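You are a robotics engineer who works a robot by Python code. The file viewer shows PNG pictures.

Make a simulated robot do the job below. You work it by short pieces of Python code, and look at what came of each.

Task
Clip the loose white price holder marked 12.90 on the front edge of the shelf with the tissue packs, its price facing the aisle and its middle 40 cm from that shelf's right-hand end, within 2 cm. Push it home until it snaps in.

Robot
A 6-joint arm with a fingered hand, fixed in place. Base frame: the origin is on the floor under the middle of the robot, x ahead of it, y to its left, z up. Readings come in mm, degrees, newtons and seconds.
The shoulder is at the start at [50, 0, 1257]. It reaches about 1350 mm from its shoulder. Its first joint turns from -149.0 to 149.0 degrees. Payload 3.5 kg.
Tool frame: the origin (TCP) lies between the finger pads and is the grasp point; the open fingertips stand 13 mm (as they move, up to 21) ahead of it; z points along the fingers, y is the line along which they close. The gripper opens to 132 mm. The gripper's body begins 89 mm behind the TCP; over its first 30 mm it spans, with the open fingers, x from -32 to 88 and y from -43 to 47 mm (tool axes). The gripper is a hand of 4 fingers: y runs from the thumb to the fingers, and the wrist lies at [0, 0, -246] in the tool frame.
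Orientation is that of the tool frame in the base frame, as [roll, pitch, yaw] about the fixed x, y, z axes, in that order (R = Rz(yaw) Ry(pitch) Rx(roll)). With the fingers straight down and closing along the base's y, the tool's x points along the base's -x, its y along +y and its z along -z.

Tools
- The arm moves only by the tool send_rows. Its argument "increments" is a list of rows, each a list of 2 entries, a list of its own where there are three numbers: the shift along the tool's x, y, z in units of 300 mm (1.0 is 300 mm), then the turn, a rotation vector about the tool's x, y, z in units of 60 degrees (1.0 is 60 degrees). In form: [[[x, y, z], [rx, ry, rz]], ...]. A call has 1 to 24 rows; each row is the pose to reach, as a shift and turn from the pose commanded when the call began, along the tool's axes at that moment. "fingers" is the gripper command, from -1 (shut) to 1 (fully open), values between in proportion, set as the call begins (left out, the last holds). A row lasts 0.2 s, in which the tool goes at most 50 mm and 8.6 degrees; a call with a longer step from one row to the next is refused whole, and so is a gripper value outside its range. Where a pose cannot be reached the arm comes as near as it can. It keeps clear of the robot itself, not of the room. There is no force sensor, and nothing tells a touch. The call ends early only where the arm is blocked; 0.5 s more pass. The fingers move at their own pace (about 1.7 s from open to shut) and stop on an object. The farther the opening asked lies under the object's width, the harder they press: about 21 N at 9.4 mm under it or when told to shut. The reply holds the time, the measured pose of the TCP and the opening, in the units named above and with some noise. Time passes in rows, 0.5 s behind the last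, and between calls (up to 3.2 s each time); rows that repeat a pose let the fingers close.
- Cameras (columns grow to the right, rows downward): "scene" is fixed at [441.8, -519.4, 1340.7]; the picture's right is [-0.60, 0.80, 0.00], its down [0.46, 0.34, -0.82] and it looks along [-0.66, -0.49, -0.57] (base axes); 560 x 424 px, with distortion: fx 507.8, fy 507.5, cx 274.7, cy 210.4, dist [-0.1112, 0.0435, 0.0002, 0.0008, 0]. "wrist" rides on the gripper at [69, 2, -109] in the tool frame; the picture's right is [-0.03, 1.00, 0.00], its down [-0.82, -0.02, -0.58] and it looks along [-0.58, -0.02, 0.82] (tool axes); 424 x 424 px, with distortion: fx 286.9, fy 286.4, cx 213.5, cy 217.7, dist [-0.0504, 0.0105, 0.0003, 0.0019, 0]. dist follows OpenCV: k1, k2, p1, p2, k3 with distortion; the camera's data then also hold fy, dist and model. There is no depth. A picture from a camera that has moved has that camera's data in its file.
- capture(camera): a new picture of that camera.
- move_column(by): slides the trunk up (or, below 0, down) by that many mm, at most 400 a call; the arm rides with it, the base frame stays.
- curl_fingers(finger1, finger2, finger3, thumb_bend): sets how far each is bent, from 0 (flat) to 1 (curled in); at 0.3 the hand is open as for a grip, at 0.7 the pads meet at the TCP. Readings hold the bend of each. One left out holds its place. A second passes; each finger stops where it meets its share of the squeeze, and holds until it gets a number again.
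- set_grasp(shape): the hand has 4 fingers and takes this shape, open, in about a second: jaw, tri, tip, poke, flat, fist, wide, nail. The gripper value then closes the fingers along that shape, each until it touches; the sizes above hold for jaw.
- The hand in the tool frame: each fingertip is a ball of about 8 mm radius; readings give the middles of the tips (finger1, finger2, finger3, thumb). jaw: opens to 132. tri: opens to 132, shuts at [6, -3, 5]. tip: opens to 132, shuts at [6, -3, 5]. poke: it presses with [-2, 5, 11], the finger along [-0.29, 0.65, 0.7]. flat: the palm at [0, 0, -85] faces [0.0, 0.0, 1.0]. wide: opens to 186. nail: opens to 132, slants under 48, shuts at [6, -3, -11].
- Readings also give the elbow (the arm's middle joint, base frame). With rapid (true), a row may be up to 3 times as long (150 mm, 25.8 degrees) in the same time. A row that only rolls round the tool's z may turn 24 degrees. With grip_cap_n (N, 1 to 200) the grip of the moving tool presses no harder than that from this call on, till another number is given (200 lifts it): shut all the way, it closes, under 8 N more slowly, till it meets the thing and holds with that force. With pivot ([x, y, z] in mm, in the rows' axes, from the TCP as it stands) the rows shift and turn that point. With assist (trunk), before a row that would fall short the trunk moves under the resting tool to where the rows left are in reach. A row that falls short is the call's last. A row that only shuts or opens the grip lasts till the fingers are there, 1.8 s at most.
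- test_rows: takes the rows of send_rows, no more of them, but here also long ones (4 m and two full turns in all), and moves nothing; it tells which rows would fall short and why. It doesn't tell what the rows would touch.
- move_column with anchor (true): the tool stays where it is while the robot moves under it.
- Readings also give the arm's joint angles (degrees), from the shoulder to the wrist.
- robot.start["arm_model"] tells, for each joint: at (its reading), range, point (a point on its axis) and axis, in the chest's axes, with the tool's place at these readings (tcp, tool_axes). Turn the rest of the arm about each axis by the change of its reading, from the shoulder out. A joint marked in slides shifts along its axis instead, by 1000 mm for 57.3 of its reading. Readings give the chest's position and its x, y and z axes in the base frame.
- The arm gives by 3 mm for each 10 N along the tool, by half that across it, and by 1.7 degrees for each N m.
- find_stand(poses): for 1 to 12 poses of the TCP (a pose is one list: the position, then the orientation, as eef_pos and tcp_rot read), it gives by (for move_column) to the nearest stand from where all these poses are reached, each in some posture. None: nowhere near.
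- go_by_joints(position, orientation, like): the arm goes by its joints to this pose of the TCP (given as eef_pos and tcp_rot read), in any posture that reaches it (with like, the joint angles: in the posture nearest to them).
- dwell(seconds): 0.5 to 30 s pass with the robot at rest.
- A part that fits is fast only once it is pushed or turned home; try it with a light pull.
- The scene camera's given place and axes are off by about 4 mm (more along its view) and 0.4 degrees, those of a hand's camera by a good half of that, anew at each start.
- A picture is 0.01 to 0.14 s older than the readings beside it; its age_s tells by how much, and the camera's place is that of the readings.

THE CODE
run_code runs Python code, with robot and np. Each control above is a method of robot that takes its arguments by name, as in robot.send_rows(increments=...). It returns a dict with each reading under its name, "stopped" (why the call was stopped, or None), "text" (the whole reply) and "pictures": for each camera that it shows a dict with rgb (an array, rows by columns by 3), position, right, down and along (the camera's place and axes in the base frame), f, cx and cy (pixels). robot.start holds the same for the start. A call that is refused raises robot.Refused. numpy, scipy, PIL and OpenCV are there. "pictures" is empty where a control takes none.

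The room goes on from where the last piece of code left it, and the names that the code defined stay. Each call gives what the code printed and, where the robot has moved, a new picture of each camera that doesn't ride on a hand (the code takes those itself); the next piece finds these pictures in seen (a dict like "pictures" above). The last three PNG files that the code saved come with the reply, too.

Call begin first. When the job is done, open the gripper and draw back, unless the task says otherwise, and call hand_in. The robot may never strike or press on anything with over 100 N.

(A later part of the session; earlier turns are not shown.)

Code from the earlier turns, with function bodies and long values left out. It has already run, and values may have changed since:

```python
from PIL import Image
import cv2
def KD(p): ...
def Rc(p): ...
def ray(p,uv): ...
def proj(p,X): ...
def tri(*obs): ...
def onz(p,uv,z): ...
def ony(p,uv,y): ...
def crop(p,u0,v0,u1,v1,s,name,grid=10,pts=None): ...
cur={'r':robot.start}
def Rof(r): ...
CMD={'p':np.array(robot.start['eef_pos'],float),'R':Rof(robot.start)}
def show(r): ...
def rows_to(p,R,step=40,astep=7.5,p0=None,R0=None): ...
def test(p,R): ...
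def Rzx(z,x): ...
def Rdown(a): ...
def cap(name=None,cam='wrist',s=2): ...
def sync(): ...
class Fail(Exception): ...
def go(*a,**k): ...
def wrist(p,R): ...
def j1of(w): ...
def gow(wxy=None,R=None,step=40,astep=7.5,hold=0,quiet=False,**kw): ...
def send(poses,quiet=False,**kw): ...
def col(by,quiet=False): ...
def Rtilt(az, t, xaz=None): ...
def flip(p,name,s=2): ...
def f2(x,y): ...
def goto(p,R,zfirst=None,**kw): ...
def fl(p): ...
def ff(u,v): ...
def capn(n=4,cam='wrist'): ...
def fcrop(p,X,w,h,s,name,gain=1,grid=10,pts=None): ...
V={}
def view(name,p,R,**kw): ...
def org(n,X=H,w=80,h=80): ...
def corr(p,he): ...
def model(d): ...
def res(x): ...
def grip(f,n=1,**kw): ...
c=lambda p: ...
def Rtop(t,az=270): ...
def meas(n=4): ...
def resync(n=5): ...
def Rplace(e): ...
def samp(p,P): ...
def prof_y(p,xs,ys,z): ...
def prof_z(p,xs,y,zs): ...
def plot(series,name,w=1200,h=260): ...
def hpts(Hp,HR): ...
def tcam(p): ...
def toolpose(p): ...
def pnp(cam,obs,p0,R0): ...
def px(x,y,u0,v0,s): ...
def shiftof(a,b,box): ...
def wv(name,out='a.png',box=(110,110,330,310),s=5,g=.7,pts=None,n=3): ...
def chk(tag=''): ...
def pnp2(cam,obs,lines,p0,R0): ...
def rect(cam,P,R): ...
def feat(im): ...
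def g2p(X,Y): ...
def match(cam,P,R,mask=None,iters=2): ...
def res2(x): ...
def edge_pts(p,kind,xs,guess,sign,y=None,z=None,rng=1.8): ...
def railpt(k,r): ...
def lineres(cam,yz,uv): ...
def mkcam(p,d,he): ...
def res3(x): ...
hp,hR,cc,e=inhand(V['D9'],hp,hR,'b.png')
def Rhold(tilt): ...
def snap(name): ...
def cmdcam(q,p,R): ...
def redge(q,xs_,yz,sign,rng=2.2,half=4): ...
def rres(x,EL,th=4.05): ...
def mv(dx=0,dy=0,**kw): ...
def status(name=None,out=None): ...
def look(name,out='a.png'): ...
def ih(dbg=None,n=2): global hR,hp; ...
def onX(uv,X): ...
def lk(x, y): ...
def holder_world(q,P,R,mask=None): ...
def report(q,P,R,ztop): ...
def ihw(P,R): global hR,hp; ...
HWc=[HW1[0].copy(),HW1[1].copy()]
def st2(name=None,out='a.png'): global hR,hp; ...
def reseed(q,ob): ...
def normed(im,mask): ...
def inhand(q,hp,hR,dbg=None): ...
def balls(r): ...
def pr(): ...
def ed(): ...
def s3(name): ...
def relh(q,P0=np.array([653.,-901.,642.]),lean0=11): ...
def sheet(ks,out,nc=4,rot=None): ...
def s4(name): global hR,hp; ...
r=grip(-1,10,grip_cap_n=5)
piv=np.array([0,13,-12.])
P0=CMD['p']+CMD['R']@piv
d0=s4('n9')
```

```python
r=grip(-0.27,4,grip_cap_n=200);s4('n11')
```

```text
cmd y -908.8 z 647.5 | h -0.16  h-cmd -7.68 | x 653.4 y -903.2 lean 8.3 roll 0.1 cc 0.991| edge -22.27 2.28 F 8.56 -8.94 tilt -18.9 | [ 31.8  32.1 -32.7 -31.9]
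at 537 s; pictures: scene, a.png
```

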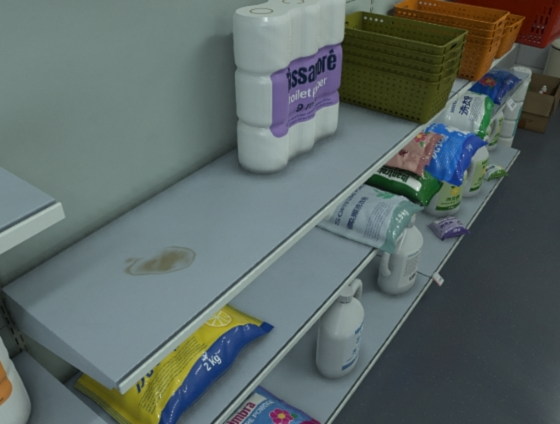

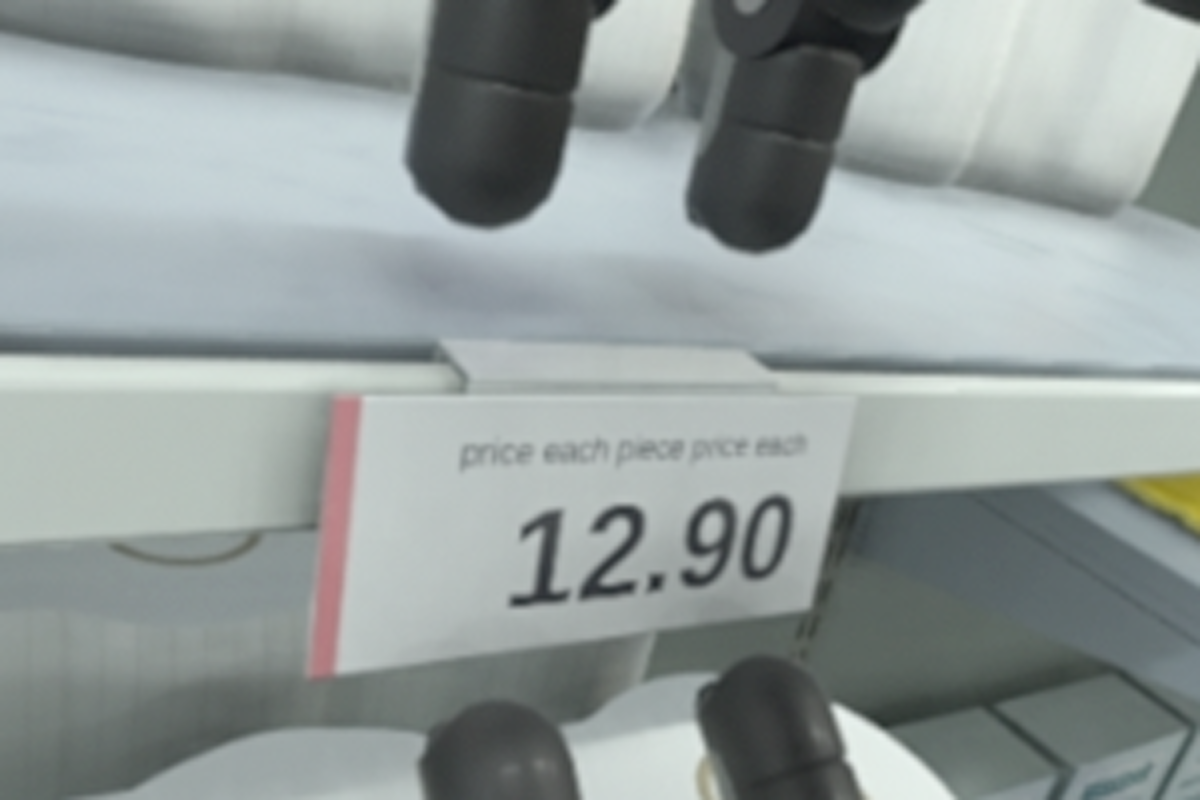

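```python
mv(0,10,step=4);mv(0,35,step=15)
cur['r']=robot.set_grasp(shape='jaw')
r=grip(-0.2,8,grip_cap_n=200);print(r['finger_gap'],r['fingertips'])
goto(np.array([648.3,-870.,646.]),Rplace(12),zfirst=False,quiet=True,astep=4,hold=1)
mv(0,-24,step=6,hold=2);s4('p0');print(balls(cur['r']))
```

```text
52.6 [[18.1, 34.5, 4.8], [-17.9, 34.2, 4.9], [-17.8, -34.3, 5.5], [18.0, -33.9, 4.1]]
cmd y -894.0 z 646.0 | h 0.10  h-cmd -5.90 | x 653.9 y -903.5 lean 8.2 roll -0.1 cc 0.992| edge -17.94 10.57 F 14.75 7.78 tilt -3.8 | [ 34.5  34.2 -34.3 -33.9]
[[ 671.08 -906.55  680.07]
 [ 635.08 -906.65  679.82]
 [ 635.04 -892.76  612.74]
 [ 670.84 -891.41  613.37]]
at 546 s; pictures: scene, a.png
```

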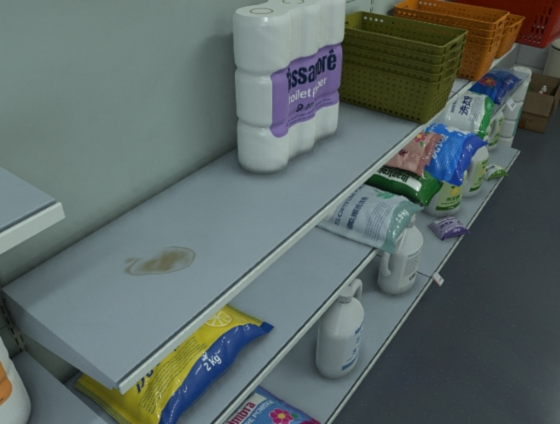

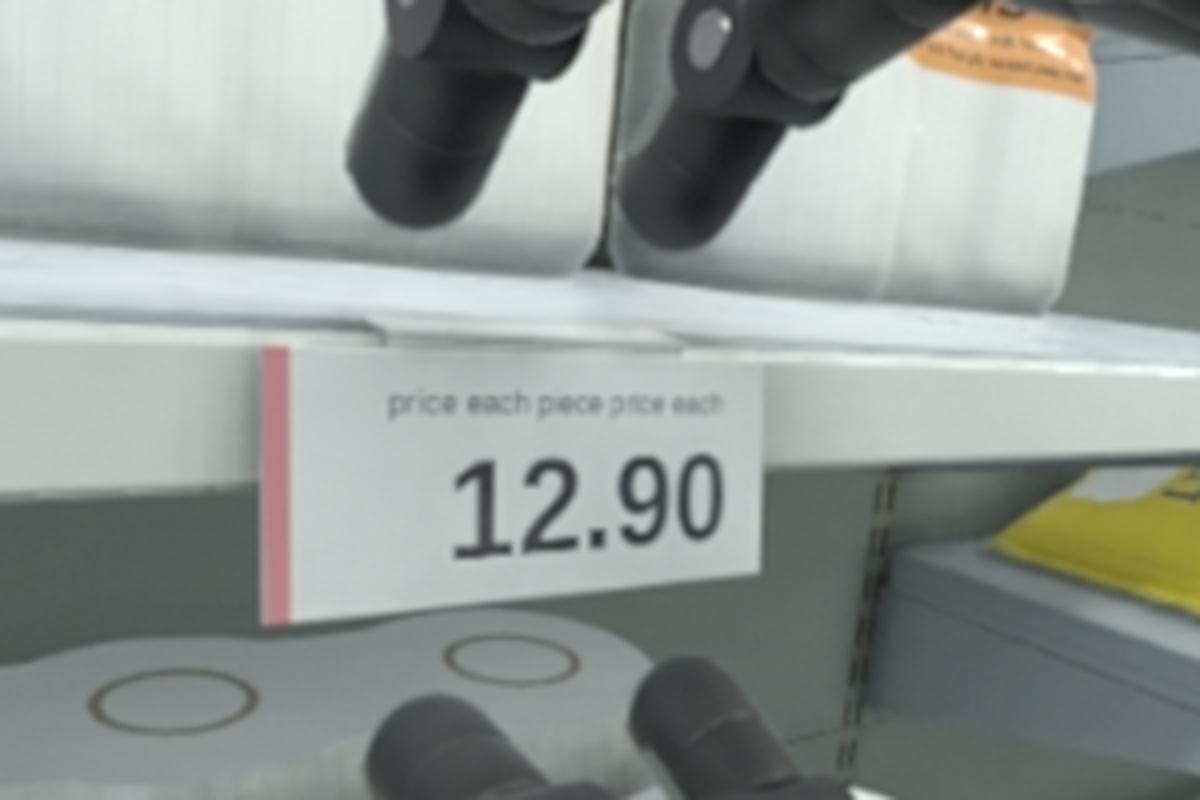

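```python
mv(0,-2,hold=1);col(-7,quiet=True);s4('p1')
z0=CMD['p'][2]
for dep in (7,9,11):
    col(-dep,quiet=True);print('press',dep,end=' ');s4(f'p2_{dep}');print('      read',cur['r']['eef_pos'],cur['r']['tcp_rot'])
    col(dep+6,quiet=True);print('  free  ',end=' ');s4(f'p3_{dep}')
    lean=np.degrees(np.arcsin(-HWc[1][1,1]))
    if lean>10.5: print('stays');break
    col(-6,quiet=True)
```

```text
cmd y -896.0 z 639.0 | h 0.04  h-cmd 1.04 | x 654.3 y -904.2 lean 8.4 roll -0.0 cc 0.992| edge -11.59 7.12 F 21.11 4.39 tilt -3.7 | [ 34.5  34.2 -34.3 -33.9]
press 7 cmd y -896.0 z 632.0 | h -0.19  h-cmd 7.81 | x 653.8 y -903.2 lean 12.6 roll -0.2 cc 0.987| edge -5.96 3.55 F 26.84 3.21 tilt 0.5 | [ 35.8  35.9 -34.3 -33.9]
      read [653.2, -896.2, 632.8] [102.2, 0.1, 0.1]
  free   cmd y -896.0 z 645.0 | h 0.05  h-cmd -4.95 | x 654.0 y -904.0 lean 8.0 roll -0.1 cc 0.992| edge -17.43 8.92 F 15.24 5.90 tilt -4.2 | [ 34.2  34.  -34.3 -33.9]
press 9 cmd y -896.0 z 630.0 | h -0.08  h-cmd 9.92 | x 654.5 y -904.3 lean 12.5 roll -0.0 cc 0.988| edge -3.23 3.86 F 29.58 3.54 tilt 0.5 | [ 37.   37.2 -34.3 -33.9]
      read [651.6, -895.6, 631.2] [101.9, 0.1, 0.1]
  free   cmd y -896.0 z 645.0 | h 0.08  h-cmd -4.92 | x 655.2 y -903.9 lean 7.8 roll -0.1 cc 0.992| edge -16.51 7.93 F 16.16 4.99 tilt -4.1 | [ 33.2  33.5 -34.3 -33.9]
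press 11 cmd y -896.0 z 628.0 | h -0.09  h-cmd 11.91 | x 654.3 y -904.1 lean 12.5 roll -0.1 cc 0.989| edge -1.57 3.67 F 31.23 3.44 tilt 0.6 | [ 39.6  39.1 -34.3 -33.9]
      read [652.2, -895.4, 629.6] [101.7, 0.1, 0.1]
  free   cmd y -896.0 z 645.0 | h 0.10  h-cmd -4.90 | x 653.8 y -903.8 lean 8.0 roll -0.0 cc 0.992| edge -16.67 8.16 F 16.01 5.29 tilt -4.0 | [ 33.3  32.5 -34.3 -33.9]
at 555 s; pictures: scene, a.png
```

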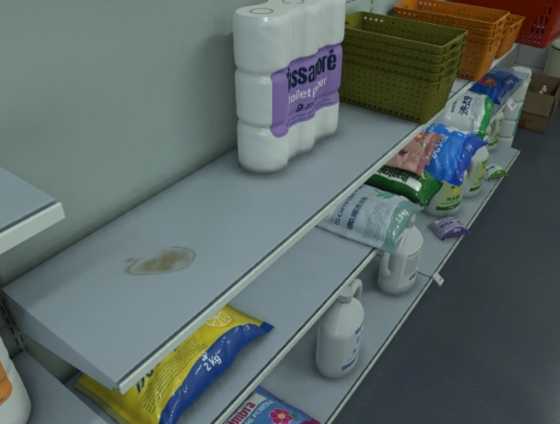

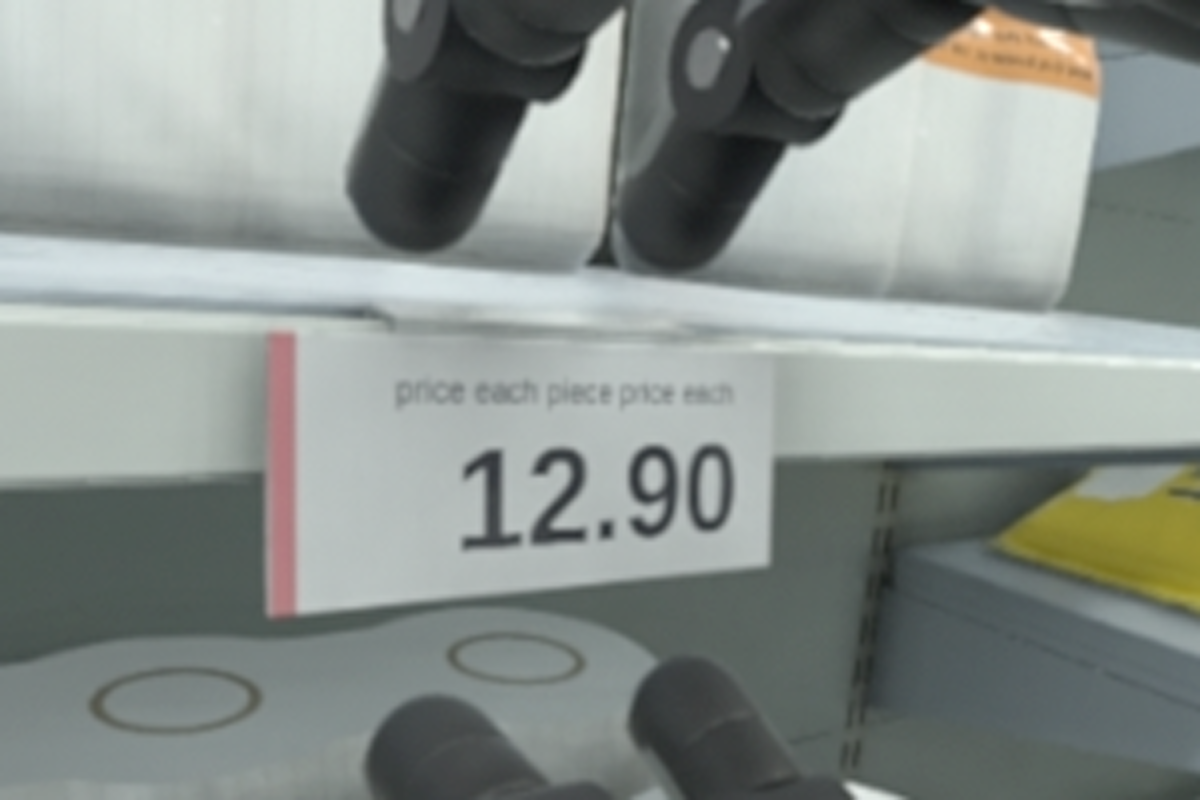

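```python
print(CMD['p'])
for dep in (13.5,16,18.5):
    col(-dep,quiet=True);print('press',dep,end=' ');s4(f'p2_{dep}');print('      read',cur['r']['eef_pos'],cur['r']['tcp_rot'])
    cur['r']=robot.dwell(seconds=1);print('   held',end=' ');s4(f'p2h_{dep}');print('      read',cur['r']['eef_pos'],cur['r']['tcp_rot'])
    col(dep+8,quiet=True);print('  free  ',end=' ');s4(f'p3_{dep}')
    lean=np.degrees(np.arcsin(-HWc[1][1,1]))
    if lean>10.5: print('stays');break
    col(-8,quiet=True)
```

```text
[ 648.3 -896.   639. ]
press 13.5 cmd y -896.0 z 625.5 | h -0.02  h-cmd 14.48 | x 652.7 y -903.4 lean 12.3 roll -0.0 cc 0.989| edge -0.14 3.57 F 32.66 3.26 tilt 0.5 | [ 40.2  39.3 -34.3 -33.9]
      read [652.1, -894.9, 628.2] [101.9, 0.1, 0.2]
   held cmd y -896.0 z 625.5 | h -0.12  h-cmd 14.38 | x 653.9 y -903.6 lean 12.4 roll 0.0 cc 0.990| edge -1.53 3.32 F 31.27 3.11 tilt 0.7 | [ 38.3  38.9 -34.3 -33.9]
      read [652.8, -895.7, 630.0] [101.7, 0.3, 0.2]
  free   cmd y -896.0 z 647.0 | h 0.06  h-cmd -6.94 | x 654.7 y -903.1 lean 7.9 roll 0.0 cc 0.992| edge -18.84 8.76 F 13.82 5.74 tilt -4.2 | [ 25.2  26.6 -34.3 -33.9]
press 16 cmd y -896.0 z 623.0 | h -0.03  h-cmd 16.97 | x 653.5 y -904.7 lean 12.0 roll 0.1 cc 0.990| edge 1.70 4.01 F 34.50 3.62 tilt 0.4 | [ 41.   41.1 -34.3 -33.9]
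      read [651.8, -894.2, 627.0] [101.7, 0.2, 0.0]
   held cmd y -896.0 z 623.0 | h -0.12  h-cmd 16.88 | x 653.6 y -903.6 lean 12.3 roll -0.2 cc 0.990| edge -0.46 4.05 F 32.35 3.99 tilt 0.9 | [ 38.7  39.2 -34.3 -33.9]
      read [652.0, -894.7, 628.4] [101.3, 0.2, 0.2]
  free   cmd y -896.0 z 647.0 | h 0.04  h-cmd -6.96 | x 654.4 y -903.5 lean 7.6 roll -0.1 cc 0.991| edge -19.42 8.46 F 13.24 5.45 tilt -4.2 | [ 21.9  20.9 -34.3 -33.9]
press 18.5 cmd y -896.0 z 620.5 | h 0.02  h-cmd 19.52 | x 653.3 y -903.5 lean 12.5 roll 0.0 cc 0.989| edge 3.58 3.46 F 36.39 3.26 tilt 0.7 | [ 43.   42.8 -34.3 -33.9]
      read [653.6, -893.9, 623.9] [101.7, 0.1, 0.1]
   held cmd y -896.0 z 620.5 | h -0.03  h-cmd 19.47 | x 653.7 y -903.5 lean 12.3 roll 0.0 cc 0.989| edge 0.93 3.54 F 33.74 3.45 tilt 0.9 | [ 39.4  39.5 -34.3 -33.9]
      read [652.9, -895.7, 625.8] [101.4, 0.1, 0.2]
  free   cmd y -896.0 z 647.0 | h 0.08  h-cmd -6.92 | x 653.6 y -903.0 lean 8.5 roll -0.1 cc 0.993| edge -19.46 7.22 F 13.24 4.62 tilt -3.5 | [ 19.9  19.8 -34.3 -33.9]
at 566 s; pictures: scene, a.png
```

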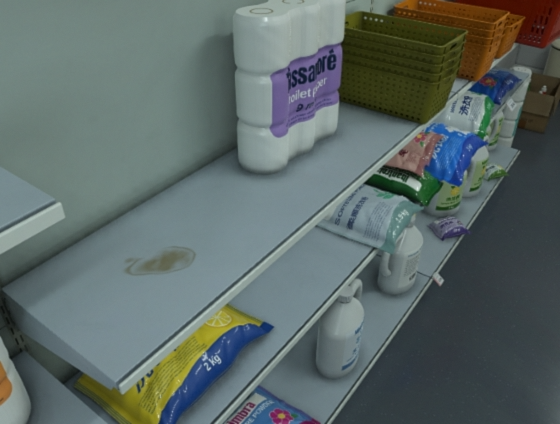

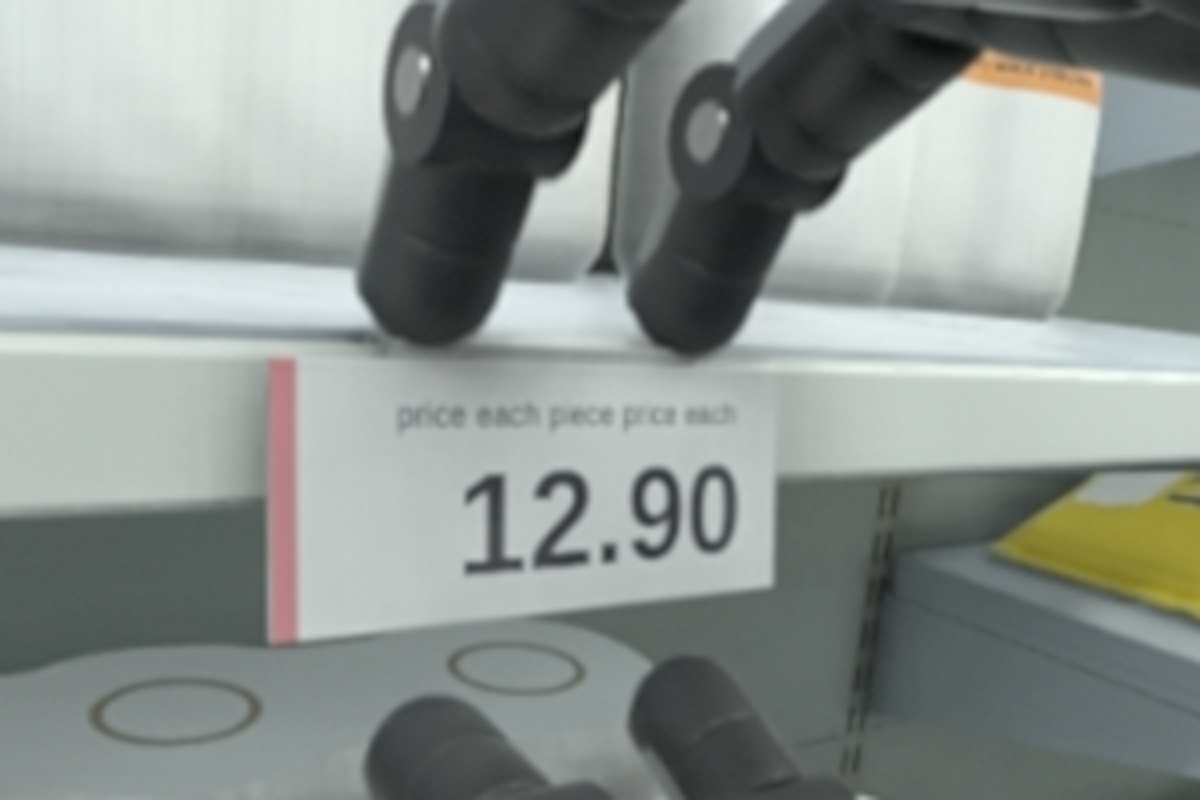

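```python
col(4,quiet=True)
cur['r']=robot.dwell(seconds=3);s4('q0')
mv(0,-4.5,step=2,hold=2);s4('q1');print(balls(cur['r']),cur['r']['fingertips'])
```

```text
cmd y -896.0 z 643.0 | h 0.03  h-cmd -2.97 | x 653.4 y -903.4 lean 8.1 roll 0.0 cc 0.992| edge -15.38 7.97 F 17.30 5.10 tilt -4.0 | [ 33.9  33.9 -34.3 -33.9]
cmd y -900.5 z 643.0 | h 0.03  h-cmd -2.97 | x 652.0 y -904.1 lean 8.1 roll -0.1 cc 0.990| edge -16.33 3.26 F 16.35 0.37 tilt -4.0 | [ 33.9  33.9 -34.3 -33.9]
[[ 670.78 -912.21  677.21]
 [ 634.38 -912.17  677.29]
 [ 634.34 -898.68  610.44]
 [ 670.14 -897.33  611.06]] [[18.5, 33.9, 4.9], [-17.9, 33.9, 4.8], [-17.8, -34.3, 5.5], [18.0, -33.9, 4.1]]
at 571 s; pictures: scene, a.png
```

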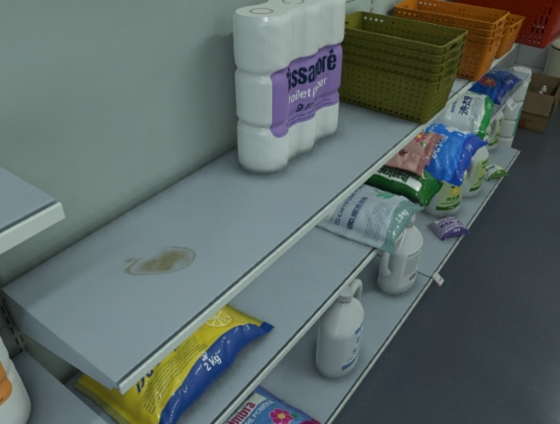

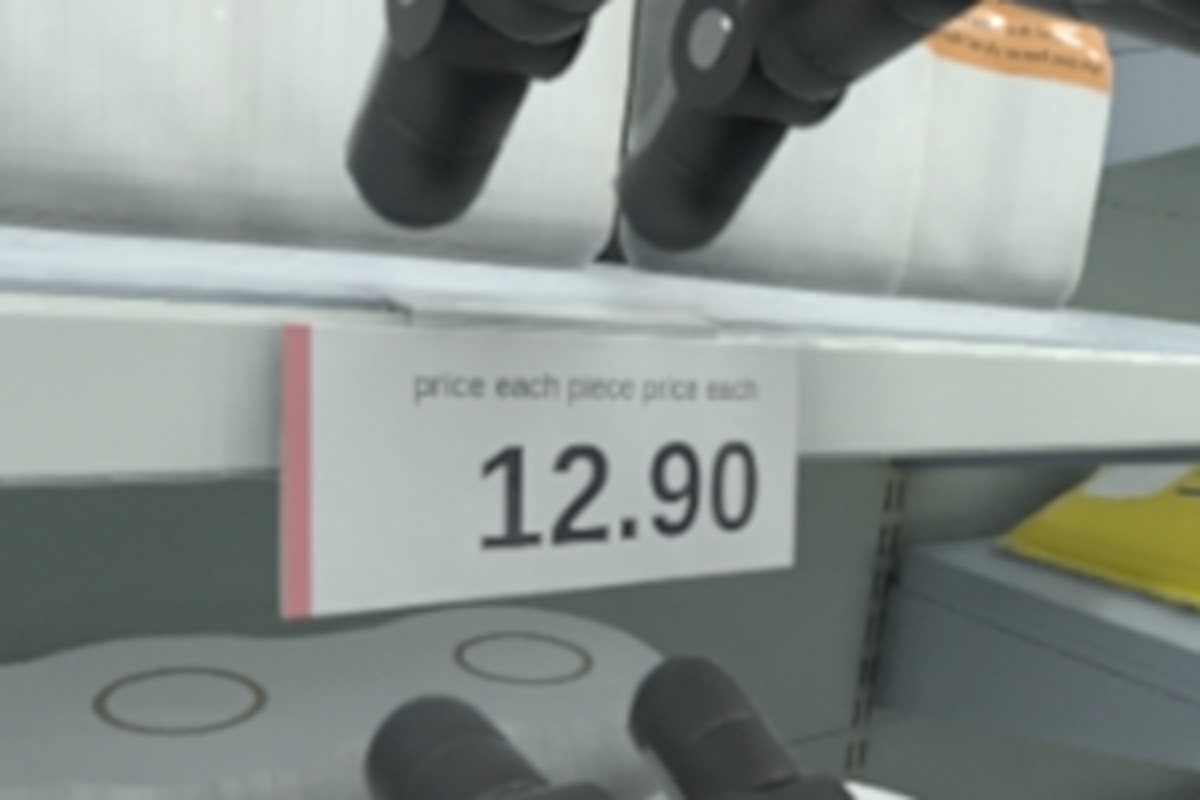

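```python
col(8,quiet=True);s4('q2')
for i in range(10):
    col(.5,quiet=True);d=s4(f'q3_{i}')
    if d['h']>1.2: break
```

```text
cmd y -900.5 z 651.0 | h 0.11  h-cmd -10.89 | x 654.2 y -903.6 lean 8.0 roll 0.0 cc 0.991| edge -24.07 5.15 F 8.60 2.20 tilt -4.1 | [ 33.9  33.9 -34.3 -33.9]
cmd y -900.5 z 651.5 | h 0.02  h-cmd -11.48 | x 654.2 y -904.5 lean 8.0 roll -0.1 cc 0.991| edge -23.93 4.99 F 8.75 2.12 tilt -4.0 | [ 33.9  33.9 -34.3 -33.9]
cmd y -900.5 z 652.0 | h 0.09  h-cmd -11.91 | x 654.3 y -904.4 lean 7.9 roll -0.1 cc 0.991| edge -24.16 4.96 F 8.51 2.05 tilt -4.0 | [ 33.9  33.9 -34.3 -33.9]
cmd y -900.5 z 652.5 | h 0.10  h-cmd -12.40 | x 654.6 y -903.0 lean 7.8 roll -0.1 cc 0.991| edge -24.52 5.03 F 8.16 2.19 tilt -3.9 | [ 33.9  33.9 -34.3 -33.9]
cmd y -900.5 z 653.0 | h 0.09  h-cmd -12.91 | x 653.8 y -903.5 lean 8.1 roll -0.1 cc 0.992| edge -25.24 5.43 F 7.44 2.57 tilt -3.9 | [ 33.9  33.9 -34.3 -33.9]
cmd y -900.5 z 653.5 | h 0.04  h-cmd -13.46 | x 653.8 y -903.6 lean 7.8 roll -0.1 cc 0.993| edge -25.68 5.51 F 6.99 2.56 tilt -4.1 | [ 33.9  33.9 -34.3 -33.9]
cmd y -900.5 z 654.0 | h 0.11  h-cmd -13.89 | x 653.5 y -903.4 lean 7.9 roll -0.1 cc 0.993| edge -26.29 5.59 F 6.39 2.65 tilt -4.1 | [ 33.9  33.9 -34.3 -33.9]
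cmd y -900.5 z 654.5 | h 0.23  h-cmd -14.27 | x 653.3 y -904.1 lean 8.2 roll 0.3 cc 0.993| edge -27.31 5.78 F 5.37 2.97 tilt -3.9 | [ 33.9  33.9 -34.3 -33.9]
cmd y -900.5 z 655.0 | h 0.14  h-cmd -14.86 | x 653.4 y -904.1 lean 8.0 roll -0.0 cc 0.992| edge -27.18 5.81 F 5.49 2.87 tilt -4.1 | [ 33.9  33.9 -34.3 -33.9]
cmd y -900.5 z 655.5 | h 0.48  h-cmd -15.02 | x 654.0 y -903.4 lean 7.7 roll 0.2 cc 0.993| edge -27.32 5.76 F 5.35 2.78 tilt -4.2 | [ 33.9  33.9 -34.3 -33.9]
cmd y -900.5 z 656.0 | h 1.11  h-cmd -14.89 | x 654.2 y -903.4 lean 8.1 roll 0.2 cc 0.992| edge -27.33 5.77 F 5.35 2.94 tilt -3.9 | [ 33.9  33.9 -34.3 -33.9]
at 577 s; pictures: scene, a.png
```

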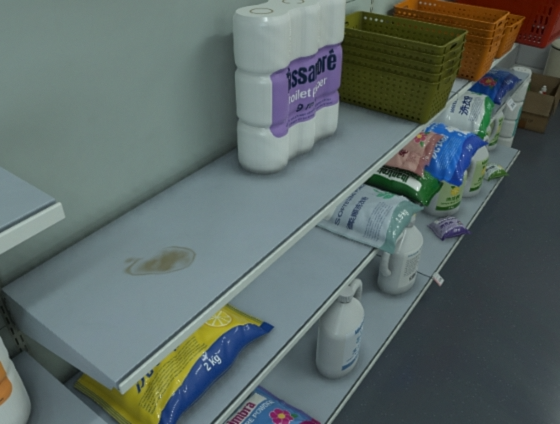

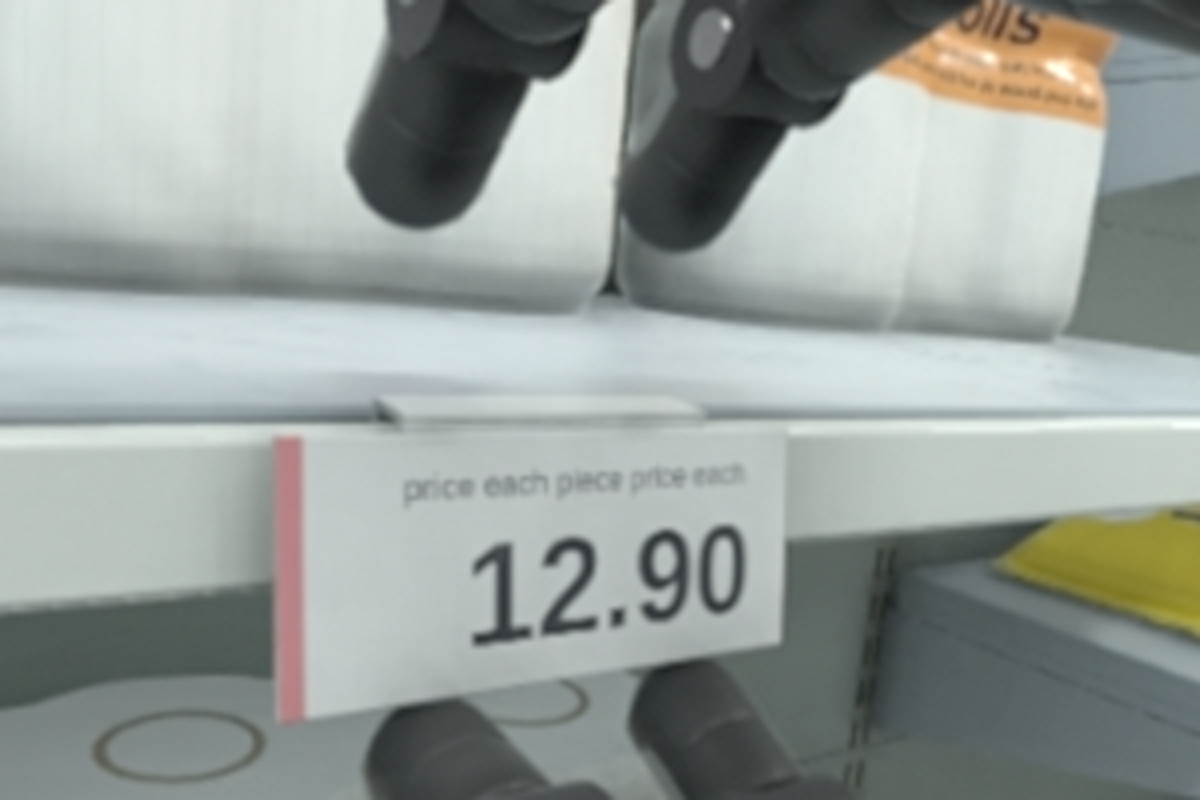

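```python
col(-10,quiet=True);s4('q4')
q=V['G2'];cam=c(q)
def unrot(X,Y): return (423-Y,X)   # from rot90 picture to raw
for nm,(X,Y) in dict(tl=(95+21.0,185+21.3),tr=(95+128.0,185+19.3)).items():
    print(nm,ony(cam,unrot(X,Y),-904.))
q=V['G1'];cam=c(q)
for nm,(X,Y) in dict(tl=(95+20.8,185+23.6),tr=(95+129.7,185+20.5)).items():
    print(nm,ony(cam,unrot(X,Y),-904.))
q=V['W9'];cam=c(q)
im=np.rot90(q['rgb'],2)
Image.fromarray(cv2.resize(np.ascontiguousarray(im[180:300,40:220]),None,fx=8,fy=8,interpolation=cv2.INTER_CUBIC)).save('b.png')
print(ony(cam,(423-136,423-231),-901.))
q=V['W10'];cam=c(q)
print('left end upper shelf',ony(cam,(423-50,423-228),-905.))
print(ony(seen['scene'],(437,279),-870.),ony(seen['scene'],(511,105),-870.))
```

```text
cmd y -900.5 z 646.0 | h 0.13  h-cmd -5.87 | x 653.2 y -902.7 lean 8.3 roll -0.1 cc 0.991| edge -19.14 4.08 F 13.53 1.15 tilt -4.1 | [ 33.9  33.9 -34.3 -33.9]
tl [ 984.68 -904.   1077.51]
tr [ 914.29 -904.   1077.06]
tl [ 688.2  -904.    656.18]
tr [ 618.18 -904.    656.08]
[1146.52 -901.    641.24]
left end upper shelf [1389.7  -905.   1059.14]
[-1072.03  -870.      32.12] [-1610.34  -870.     562.82]
at 578 s; pictures: scene, a.png, b.png
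```

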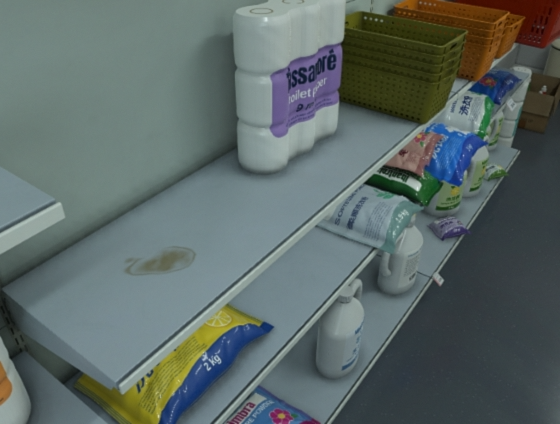

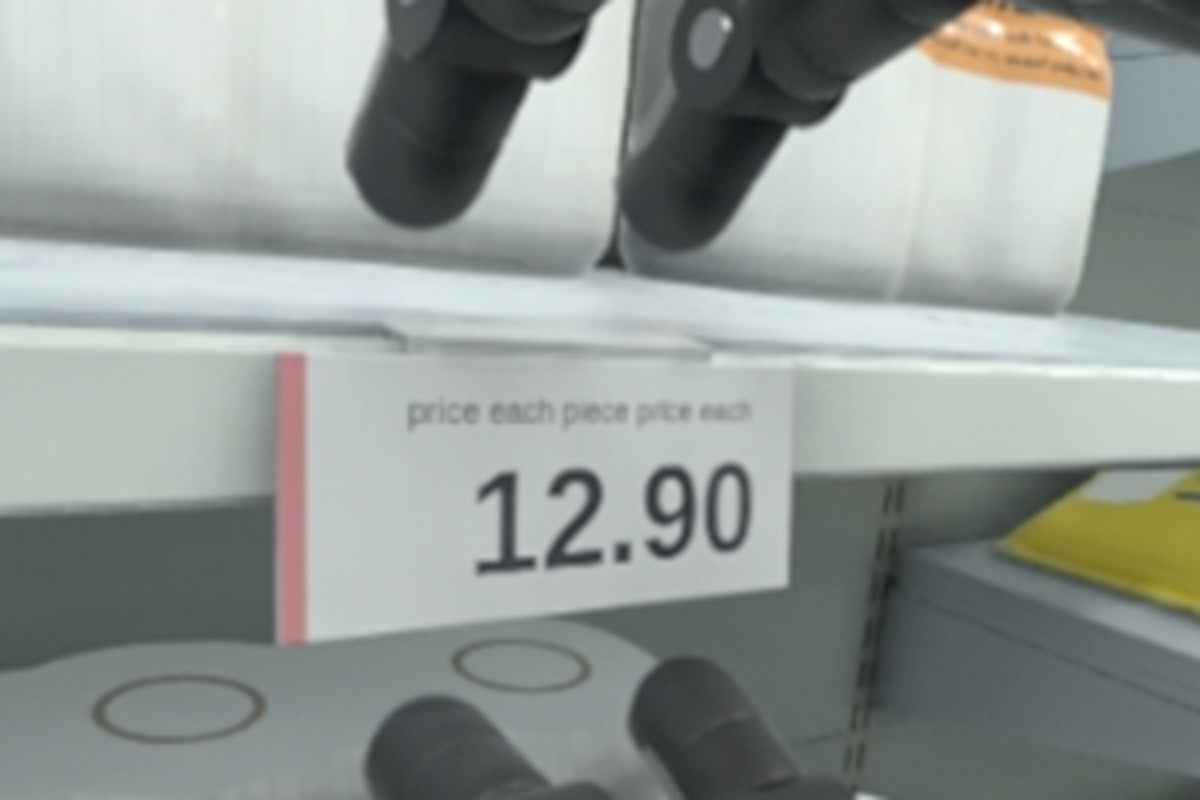

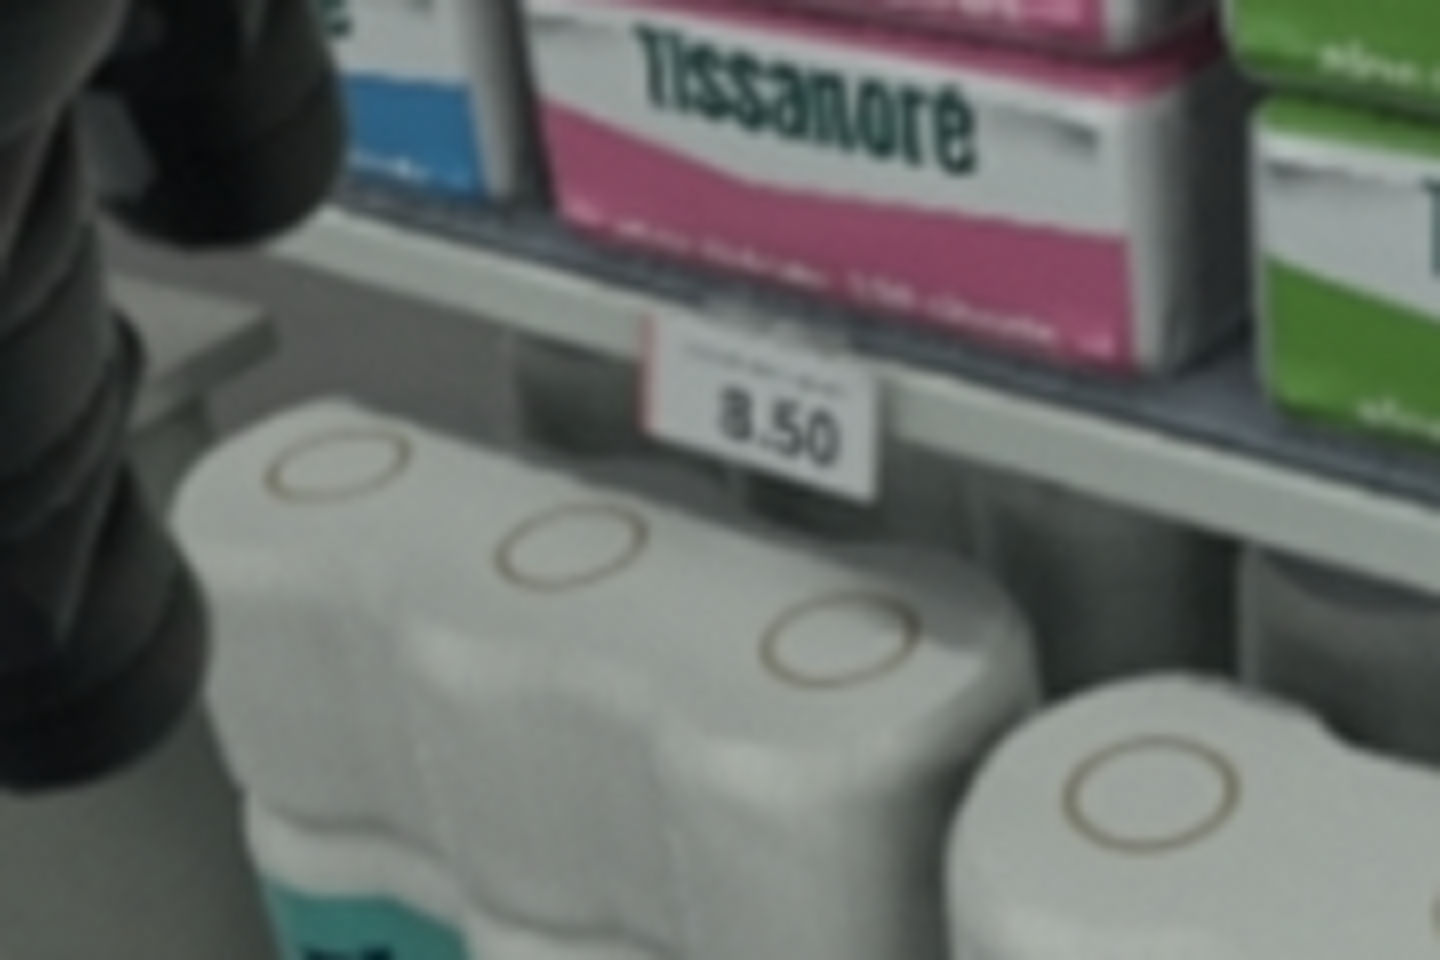

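```python
cam=c(V['W9'])
for X,Y in [(645,312),(882,375),(872,503),(640,432)]:
    print(ony(cam,(423-(40+X/8-.44),423-(180+Y/8-.44)),-904. if Y<400 else -897.8))
mv(0,4.5,step=2,hold=1)
col(-7,quiet=True);s4('r0');print('x in hand',hp[0])
col(-6.5,quiet=True);s4('r1');print('x in hand',hp[0])
for i in range(2):
    mv(-1.9,0,hold=1);s4(f'r2_{i}');print('x in hand',hp[0])
col(-8,quiet=True);s4('r3');print('x in hand',hp[0],cur['r']['eef_pos'])
cur['r']=robot.dwell(seconds=.5)
col(26,quiet=True);s4('r4');print('x in hand',hp[0])
```

```text
[1186.07 -904.    656.7 ]
[1114.22 -904.    657.39]
[1116.19 -897.8   626.79]
[1187.73 -897.8   626.57]
cmd y -896.0 z 639.0 | h 0.03  h-cmd 1.03 | x 654.1 y -903.9 lean 8.2 roll -0.1 cc 0.992| edge -11.85 6.52 F 20.83 3.71 tilt -3.9 | [ 33.9  33.9 -34.3 -33.9]
x in hand 0.04176744647225039
cmd y -896.0 z 632.5 | h -0.19  h-cmd 7.31 | x 653.3 y -904.4 lean 12.3 roll -0.1 cc 0.987| edge -5.55 3.41 F 27.25 2.92 tilt 0.2 | [ 36.   35.8 -34.3 -33.9]
x in hand 0.21044193435467817
cmd y -896.0 z 632.5 | h -0.20  h-cmd 7.30 | x 652.6 y -904.4 lean 12.3 roll -0.1 cc 0.987| edge -5.68 3.44 F 27.13 3.02 tilt 0.3 | [ 34.9  35.3 -34.3 -33.9]
x in hand 0.5137355654714777
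cmd y -896.0 z 632.5 | h 0.07  h-cmd 7.57 | x 651.3 y -904.8 lean 12.6 roll -0.1 cc 0.989| edge -5.66 3.08 F 27.15 2.79 tilt 0.5 | [ 34.9  35.7 -34.3 -33.9]
x in hand 0.5988387899856468
cmd y -896.0 z 624.5 | h -0.06  h-cmd 15.44 | x 651.3 y -903.7 lean 12.7 roll -0.1 cc 0.990| edge -0.11 3.28 F 32.70 3.26 tilt 1.0 | [ 40.4  40.1 -34.3 -33.9]
x in hand 0.7872744634953173 [650.4, -896.4, 628.2]
cmd y -896.0 z 650.5 | h 0.12  h-cmd -10.38 | x 651.5 y -904.1 lean 8.1 roll -0.1 cc 0.992| edge -22.16 8.81 F 10.52 5.88 tilt -4.1 | [ 28.8  30.3 -34.3 -33.9]
x in hand 1.808453927331997
at 584 s; pictures: scene, a.png
```

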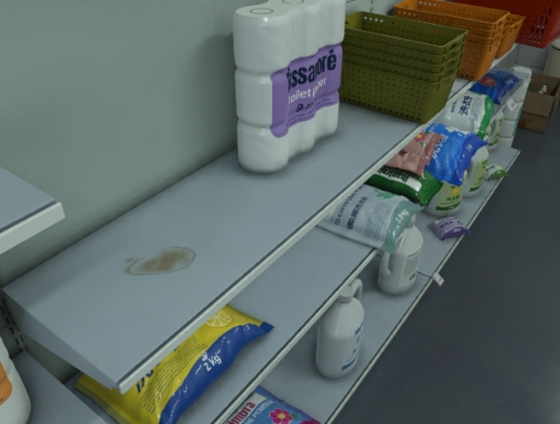

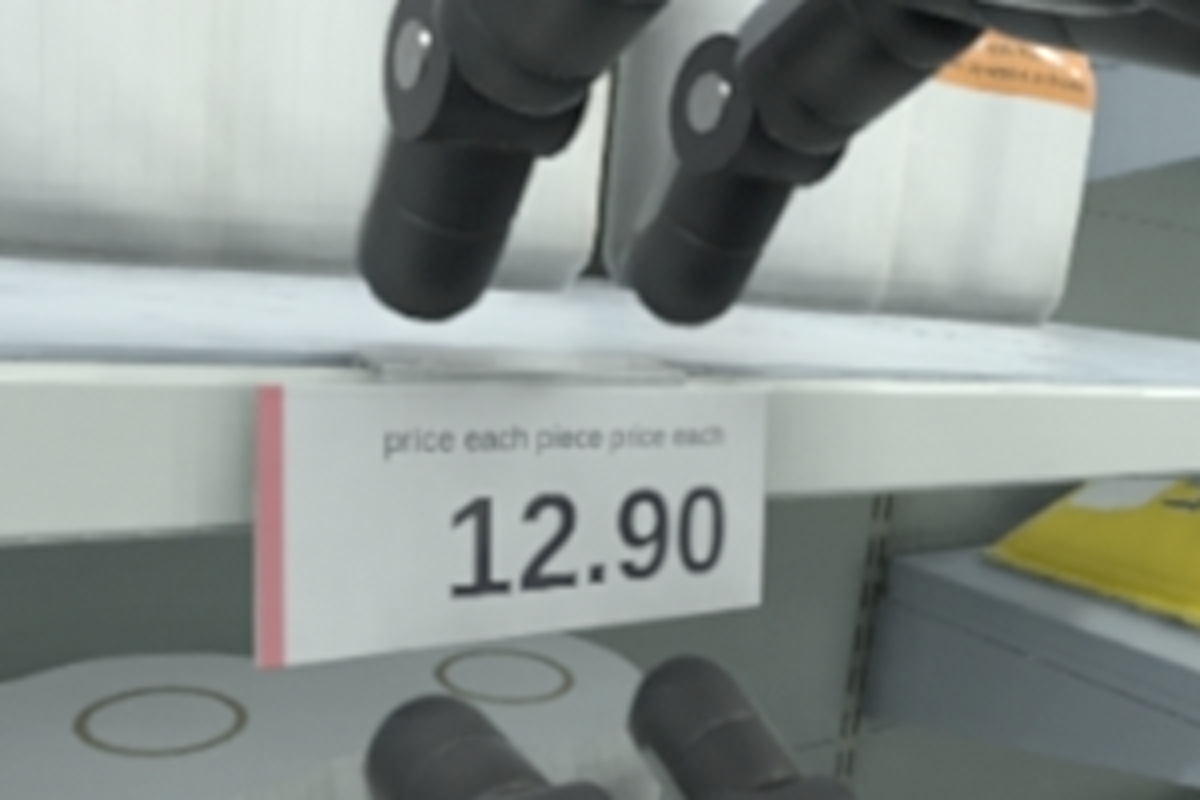

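```python
def lean(): return np.degrees(np.arcsin(-HWc[1][1,1]))
def slidepress(dx,name,dep=8):
    # from above: recentre on the holder, touch, drag, press, lift
    if abs(hp[0])>.7: mv(hp[0],0,hold=1)
    col(632.5-CMD['p'][2],quiet=True)
    if dx: mv(dx,0,step=1.5,hold=1)
    col(-dep,quiet=True);cur['r']=robot.dwell(seconds=.5)
    print('  pressed',end=' ');s4(name+'p')
    col(650.5-CMD['p'][2],quiet=True);cur['r']=robot.dwell(seconds=1.5)
    print('  free   ',end=' ');s4(name+'f');print('     x in hand %.2f cmdx %.1f'%(hp[0],CMD['p'][0]))
    return lean()>10.5
for i in range(3):
    if slidepress(-3.6,f's{i}'): print('stays');break
```

```text
pressed cmd y -896.0 z 624.5 | h -0.39  h-cmd 15.11 | x 650.9 y -904.4 lean 12.7 roll -0.1 cc 0.989| edge -0.58 3.16 F 32.22 3.17 tilt 1.1 | [ 38.6  39.  -34.3 -33.9]
  free    cmd y -896.0 z 650.5 | h 0.09  h-cmd -10.41 | x 651.8 y -904.0 lean 12.0 roll -0.2 cc 0.992| edge -22.58 6.86 F 10.22 6.31 tilt 0.1 | [ 33.8  34.5 -34.3 -33.9]
     x in hand 2.47 cmdx 642.7
stays
at 591 s; pictures: scene, a.png
```

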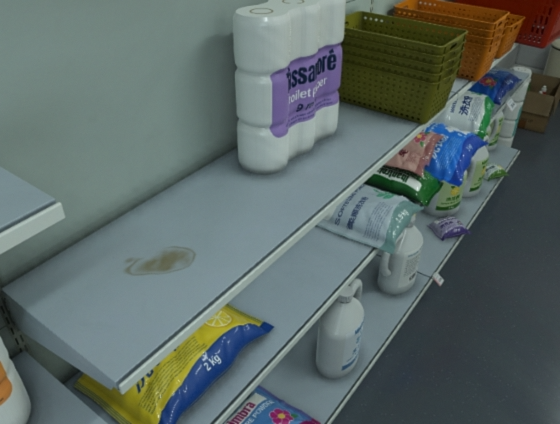

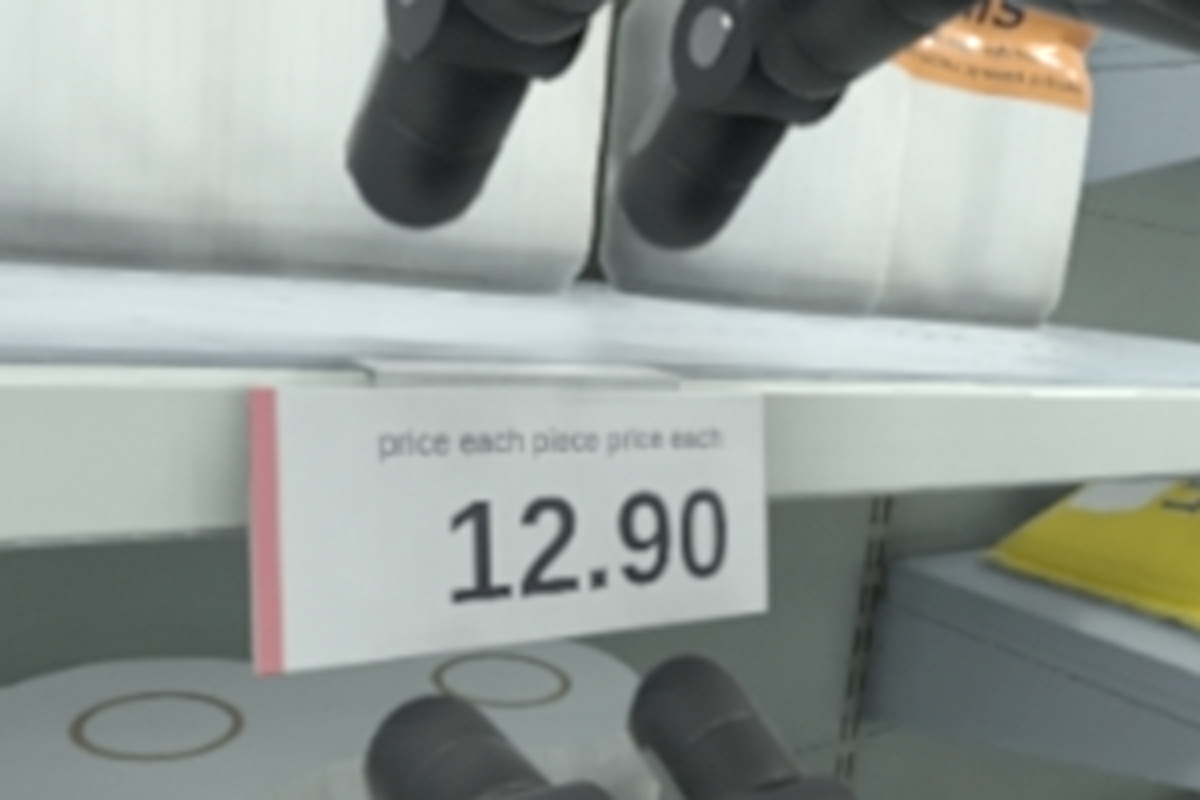

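```python
col(-4,quiet=True);mv(2.3,-2.5,step=2,hold=2);d=s4('t0')
col(max(0,(d['e'][1]+25.3)/.98),quiet=True);d=s4('t1')
for i in range(10):
    col(.5,quiet=True);d=s4(f't2_{i}')
    if d['h']>0.7 or d['e'][1]<-28.2: break
```

```text
cmd y -898.5 z 646.5 | h 0.02  h-cmd -6.48 | x 650.5 y -903.4 lean 12.2 roll -0.2 cc 0.990| edge -19.14 3.63 F 13.66 2.95 tilt -0.1 | [ 33.8  34.5 -34.3 -33.9]
cmd y -898.5 z 652.8 | h 0.04  h-cmd -12.74 | x 652.0 y -904.4 lean 12.0 roll -0.1 cc 0.992| edge -25.88 5.22 F 6.92 4.56 tilt -0.1 | [ 33.8  34.5 -34.3 -33.9]
cmd y -898.5 z 653.3 | h -0.03  h-cmd -13.32 | x 651.9 y -904.2 lean 11.9 roll -0.1 cc 0.992| edge -25.55 5.10 F 7.24 4.34 tilt -0.3 | [ 33.8  34.5 -34.3 -33.9]
cmd y -898.5 z 653.8 | h -0.01  h-cmd -13.79 | x 650.8 y -904.2 lean 11.9 roll -0.1 cc 0.992| edge -25.80 5.08 F 7.00 4.46 tilt -0.0 | [ 33.8  34.5 -34.3 -33.9]
cmd y -898.5 z 654.3 | h 0.10  h-cmd -14.18 | x 650.9 y -904.3 lean 12.0 roll -0.1 cc 0.992| edge -26.27 5.20 F 6.53 4.62 tilt 0.0 | [ 33.8  34.5 -34.3 -33.9]
cmd y -898.5 z 654.8 | h 0.08  h-cmd -14.71 | x 651.7 y -904.0 lean 12.0 roll -0.1 cc 0.992| edge -26.57 5.31 F 6.23 4.65 tilt -0.1 | [ 33.8  34.5 -34.3 -33.9]
cmd y -898.5 z 655.3 | h 0.03  h-cmd -15.25 | x 651.6 y -904.2 lean 12.1 roll -0.1 cc 0.991| edge -27.18 5.44 F 5.61 4.82 tilt -0.0 | [ 33.8  34.5 -34.3 -33.9]
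cmd y -898.5 z 655.8 | h 0.05  h-cmd -15.73 | x 651.3 y -904.3 lean 12.1 roll -0.0 cc 0.991| edge -27.74 5.40 F 5.07 4.94 tilt 0.2 | [ 33.8  34.5 -35.4 -33.9]
cmd y -898.5 z 656.3 | h -0.07  h-cmd -16.36 | x 651.4 y -904.3 lean 12.1 roll -0.0 cc 0.991| edge -28.00 5.44 F 4.80 5.00 tilt 0.3 | [ 33.8  34.5 -35.4 -34.9]
cmd y -898.5 z 656.8 | h 0.03  h-cmd -16.75 | x 651.7 y -903.6 lean 12.3 roll -0.2 cc 0.991| edge -28.44 5.61 F 4.36 5.16 tilt 0.2 | [ 33.8  34.5 -35.4 -34.9]
at 597 s; pictures: scene, a.png
```

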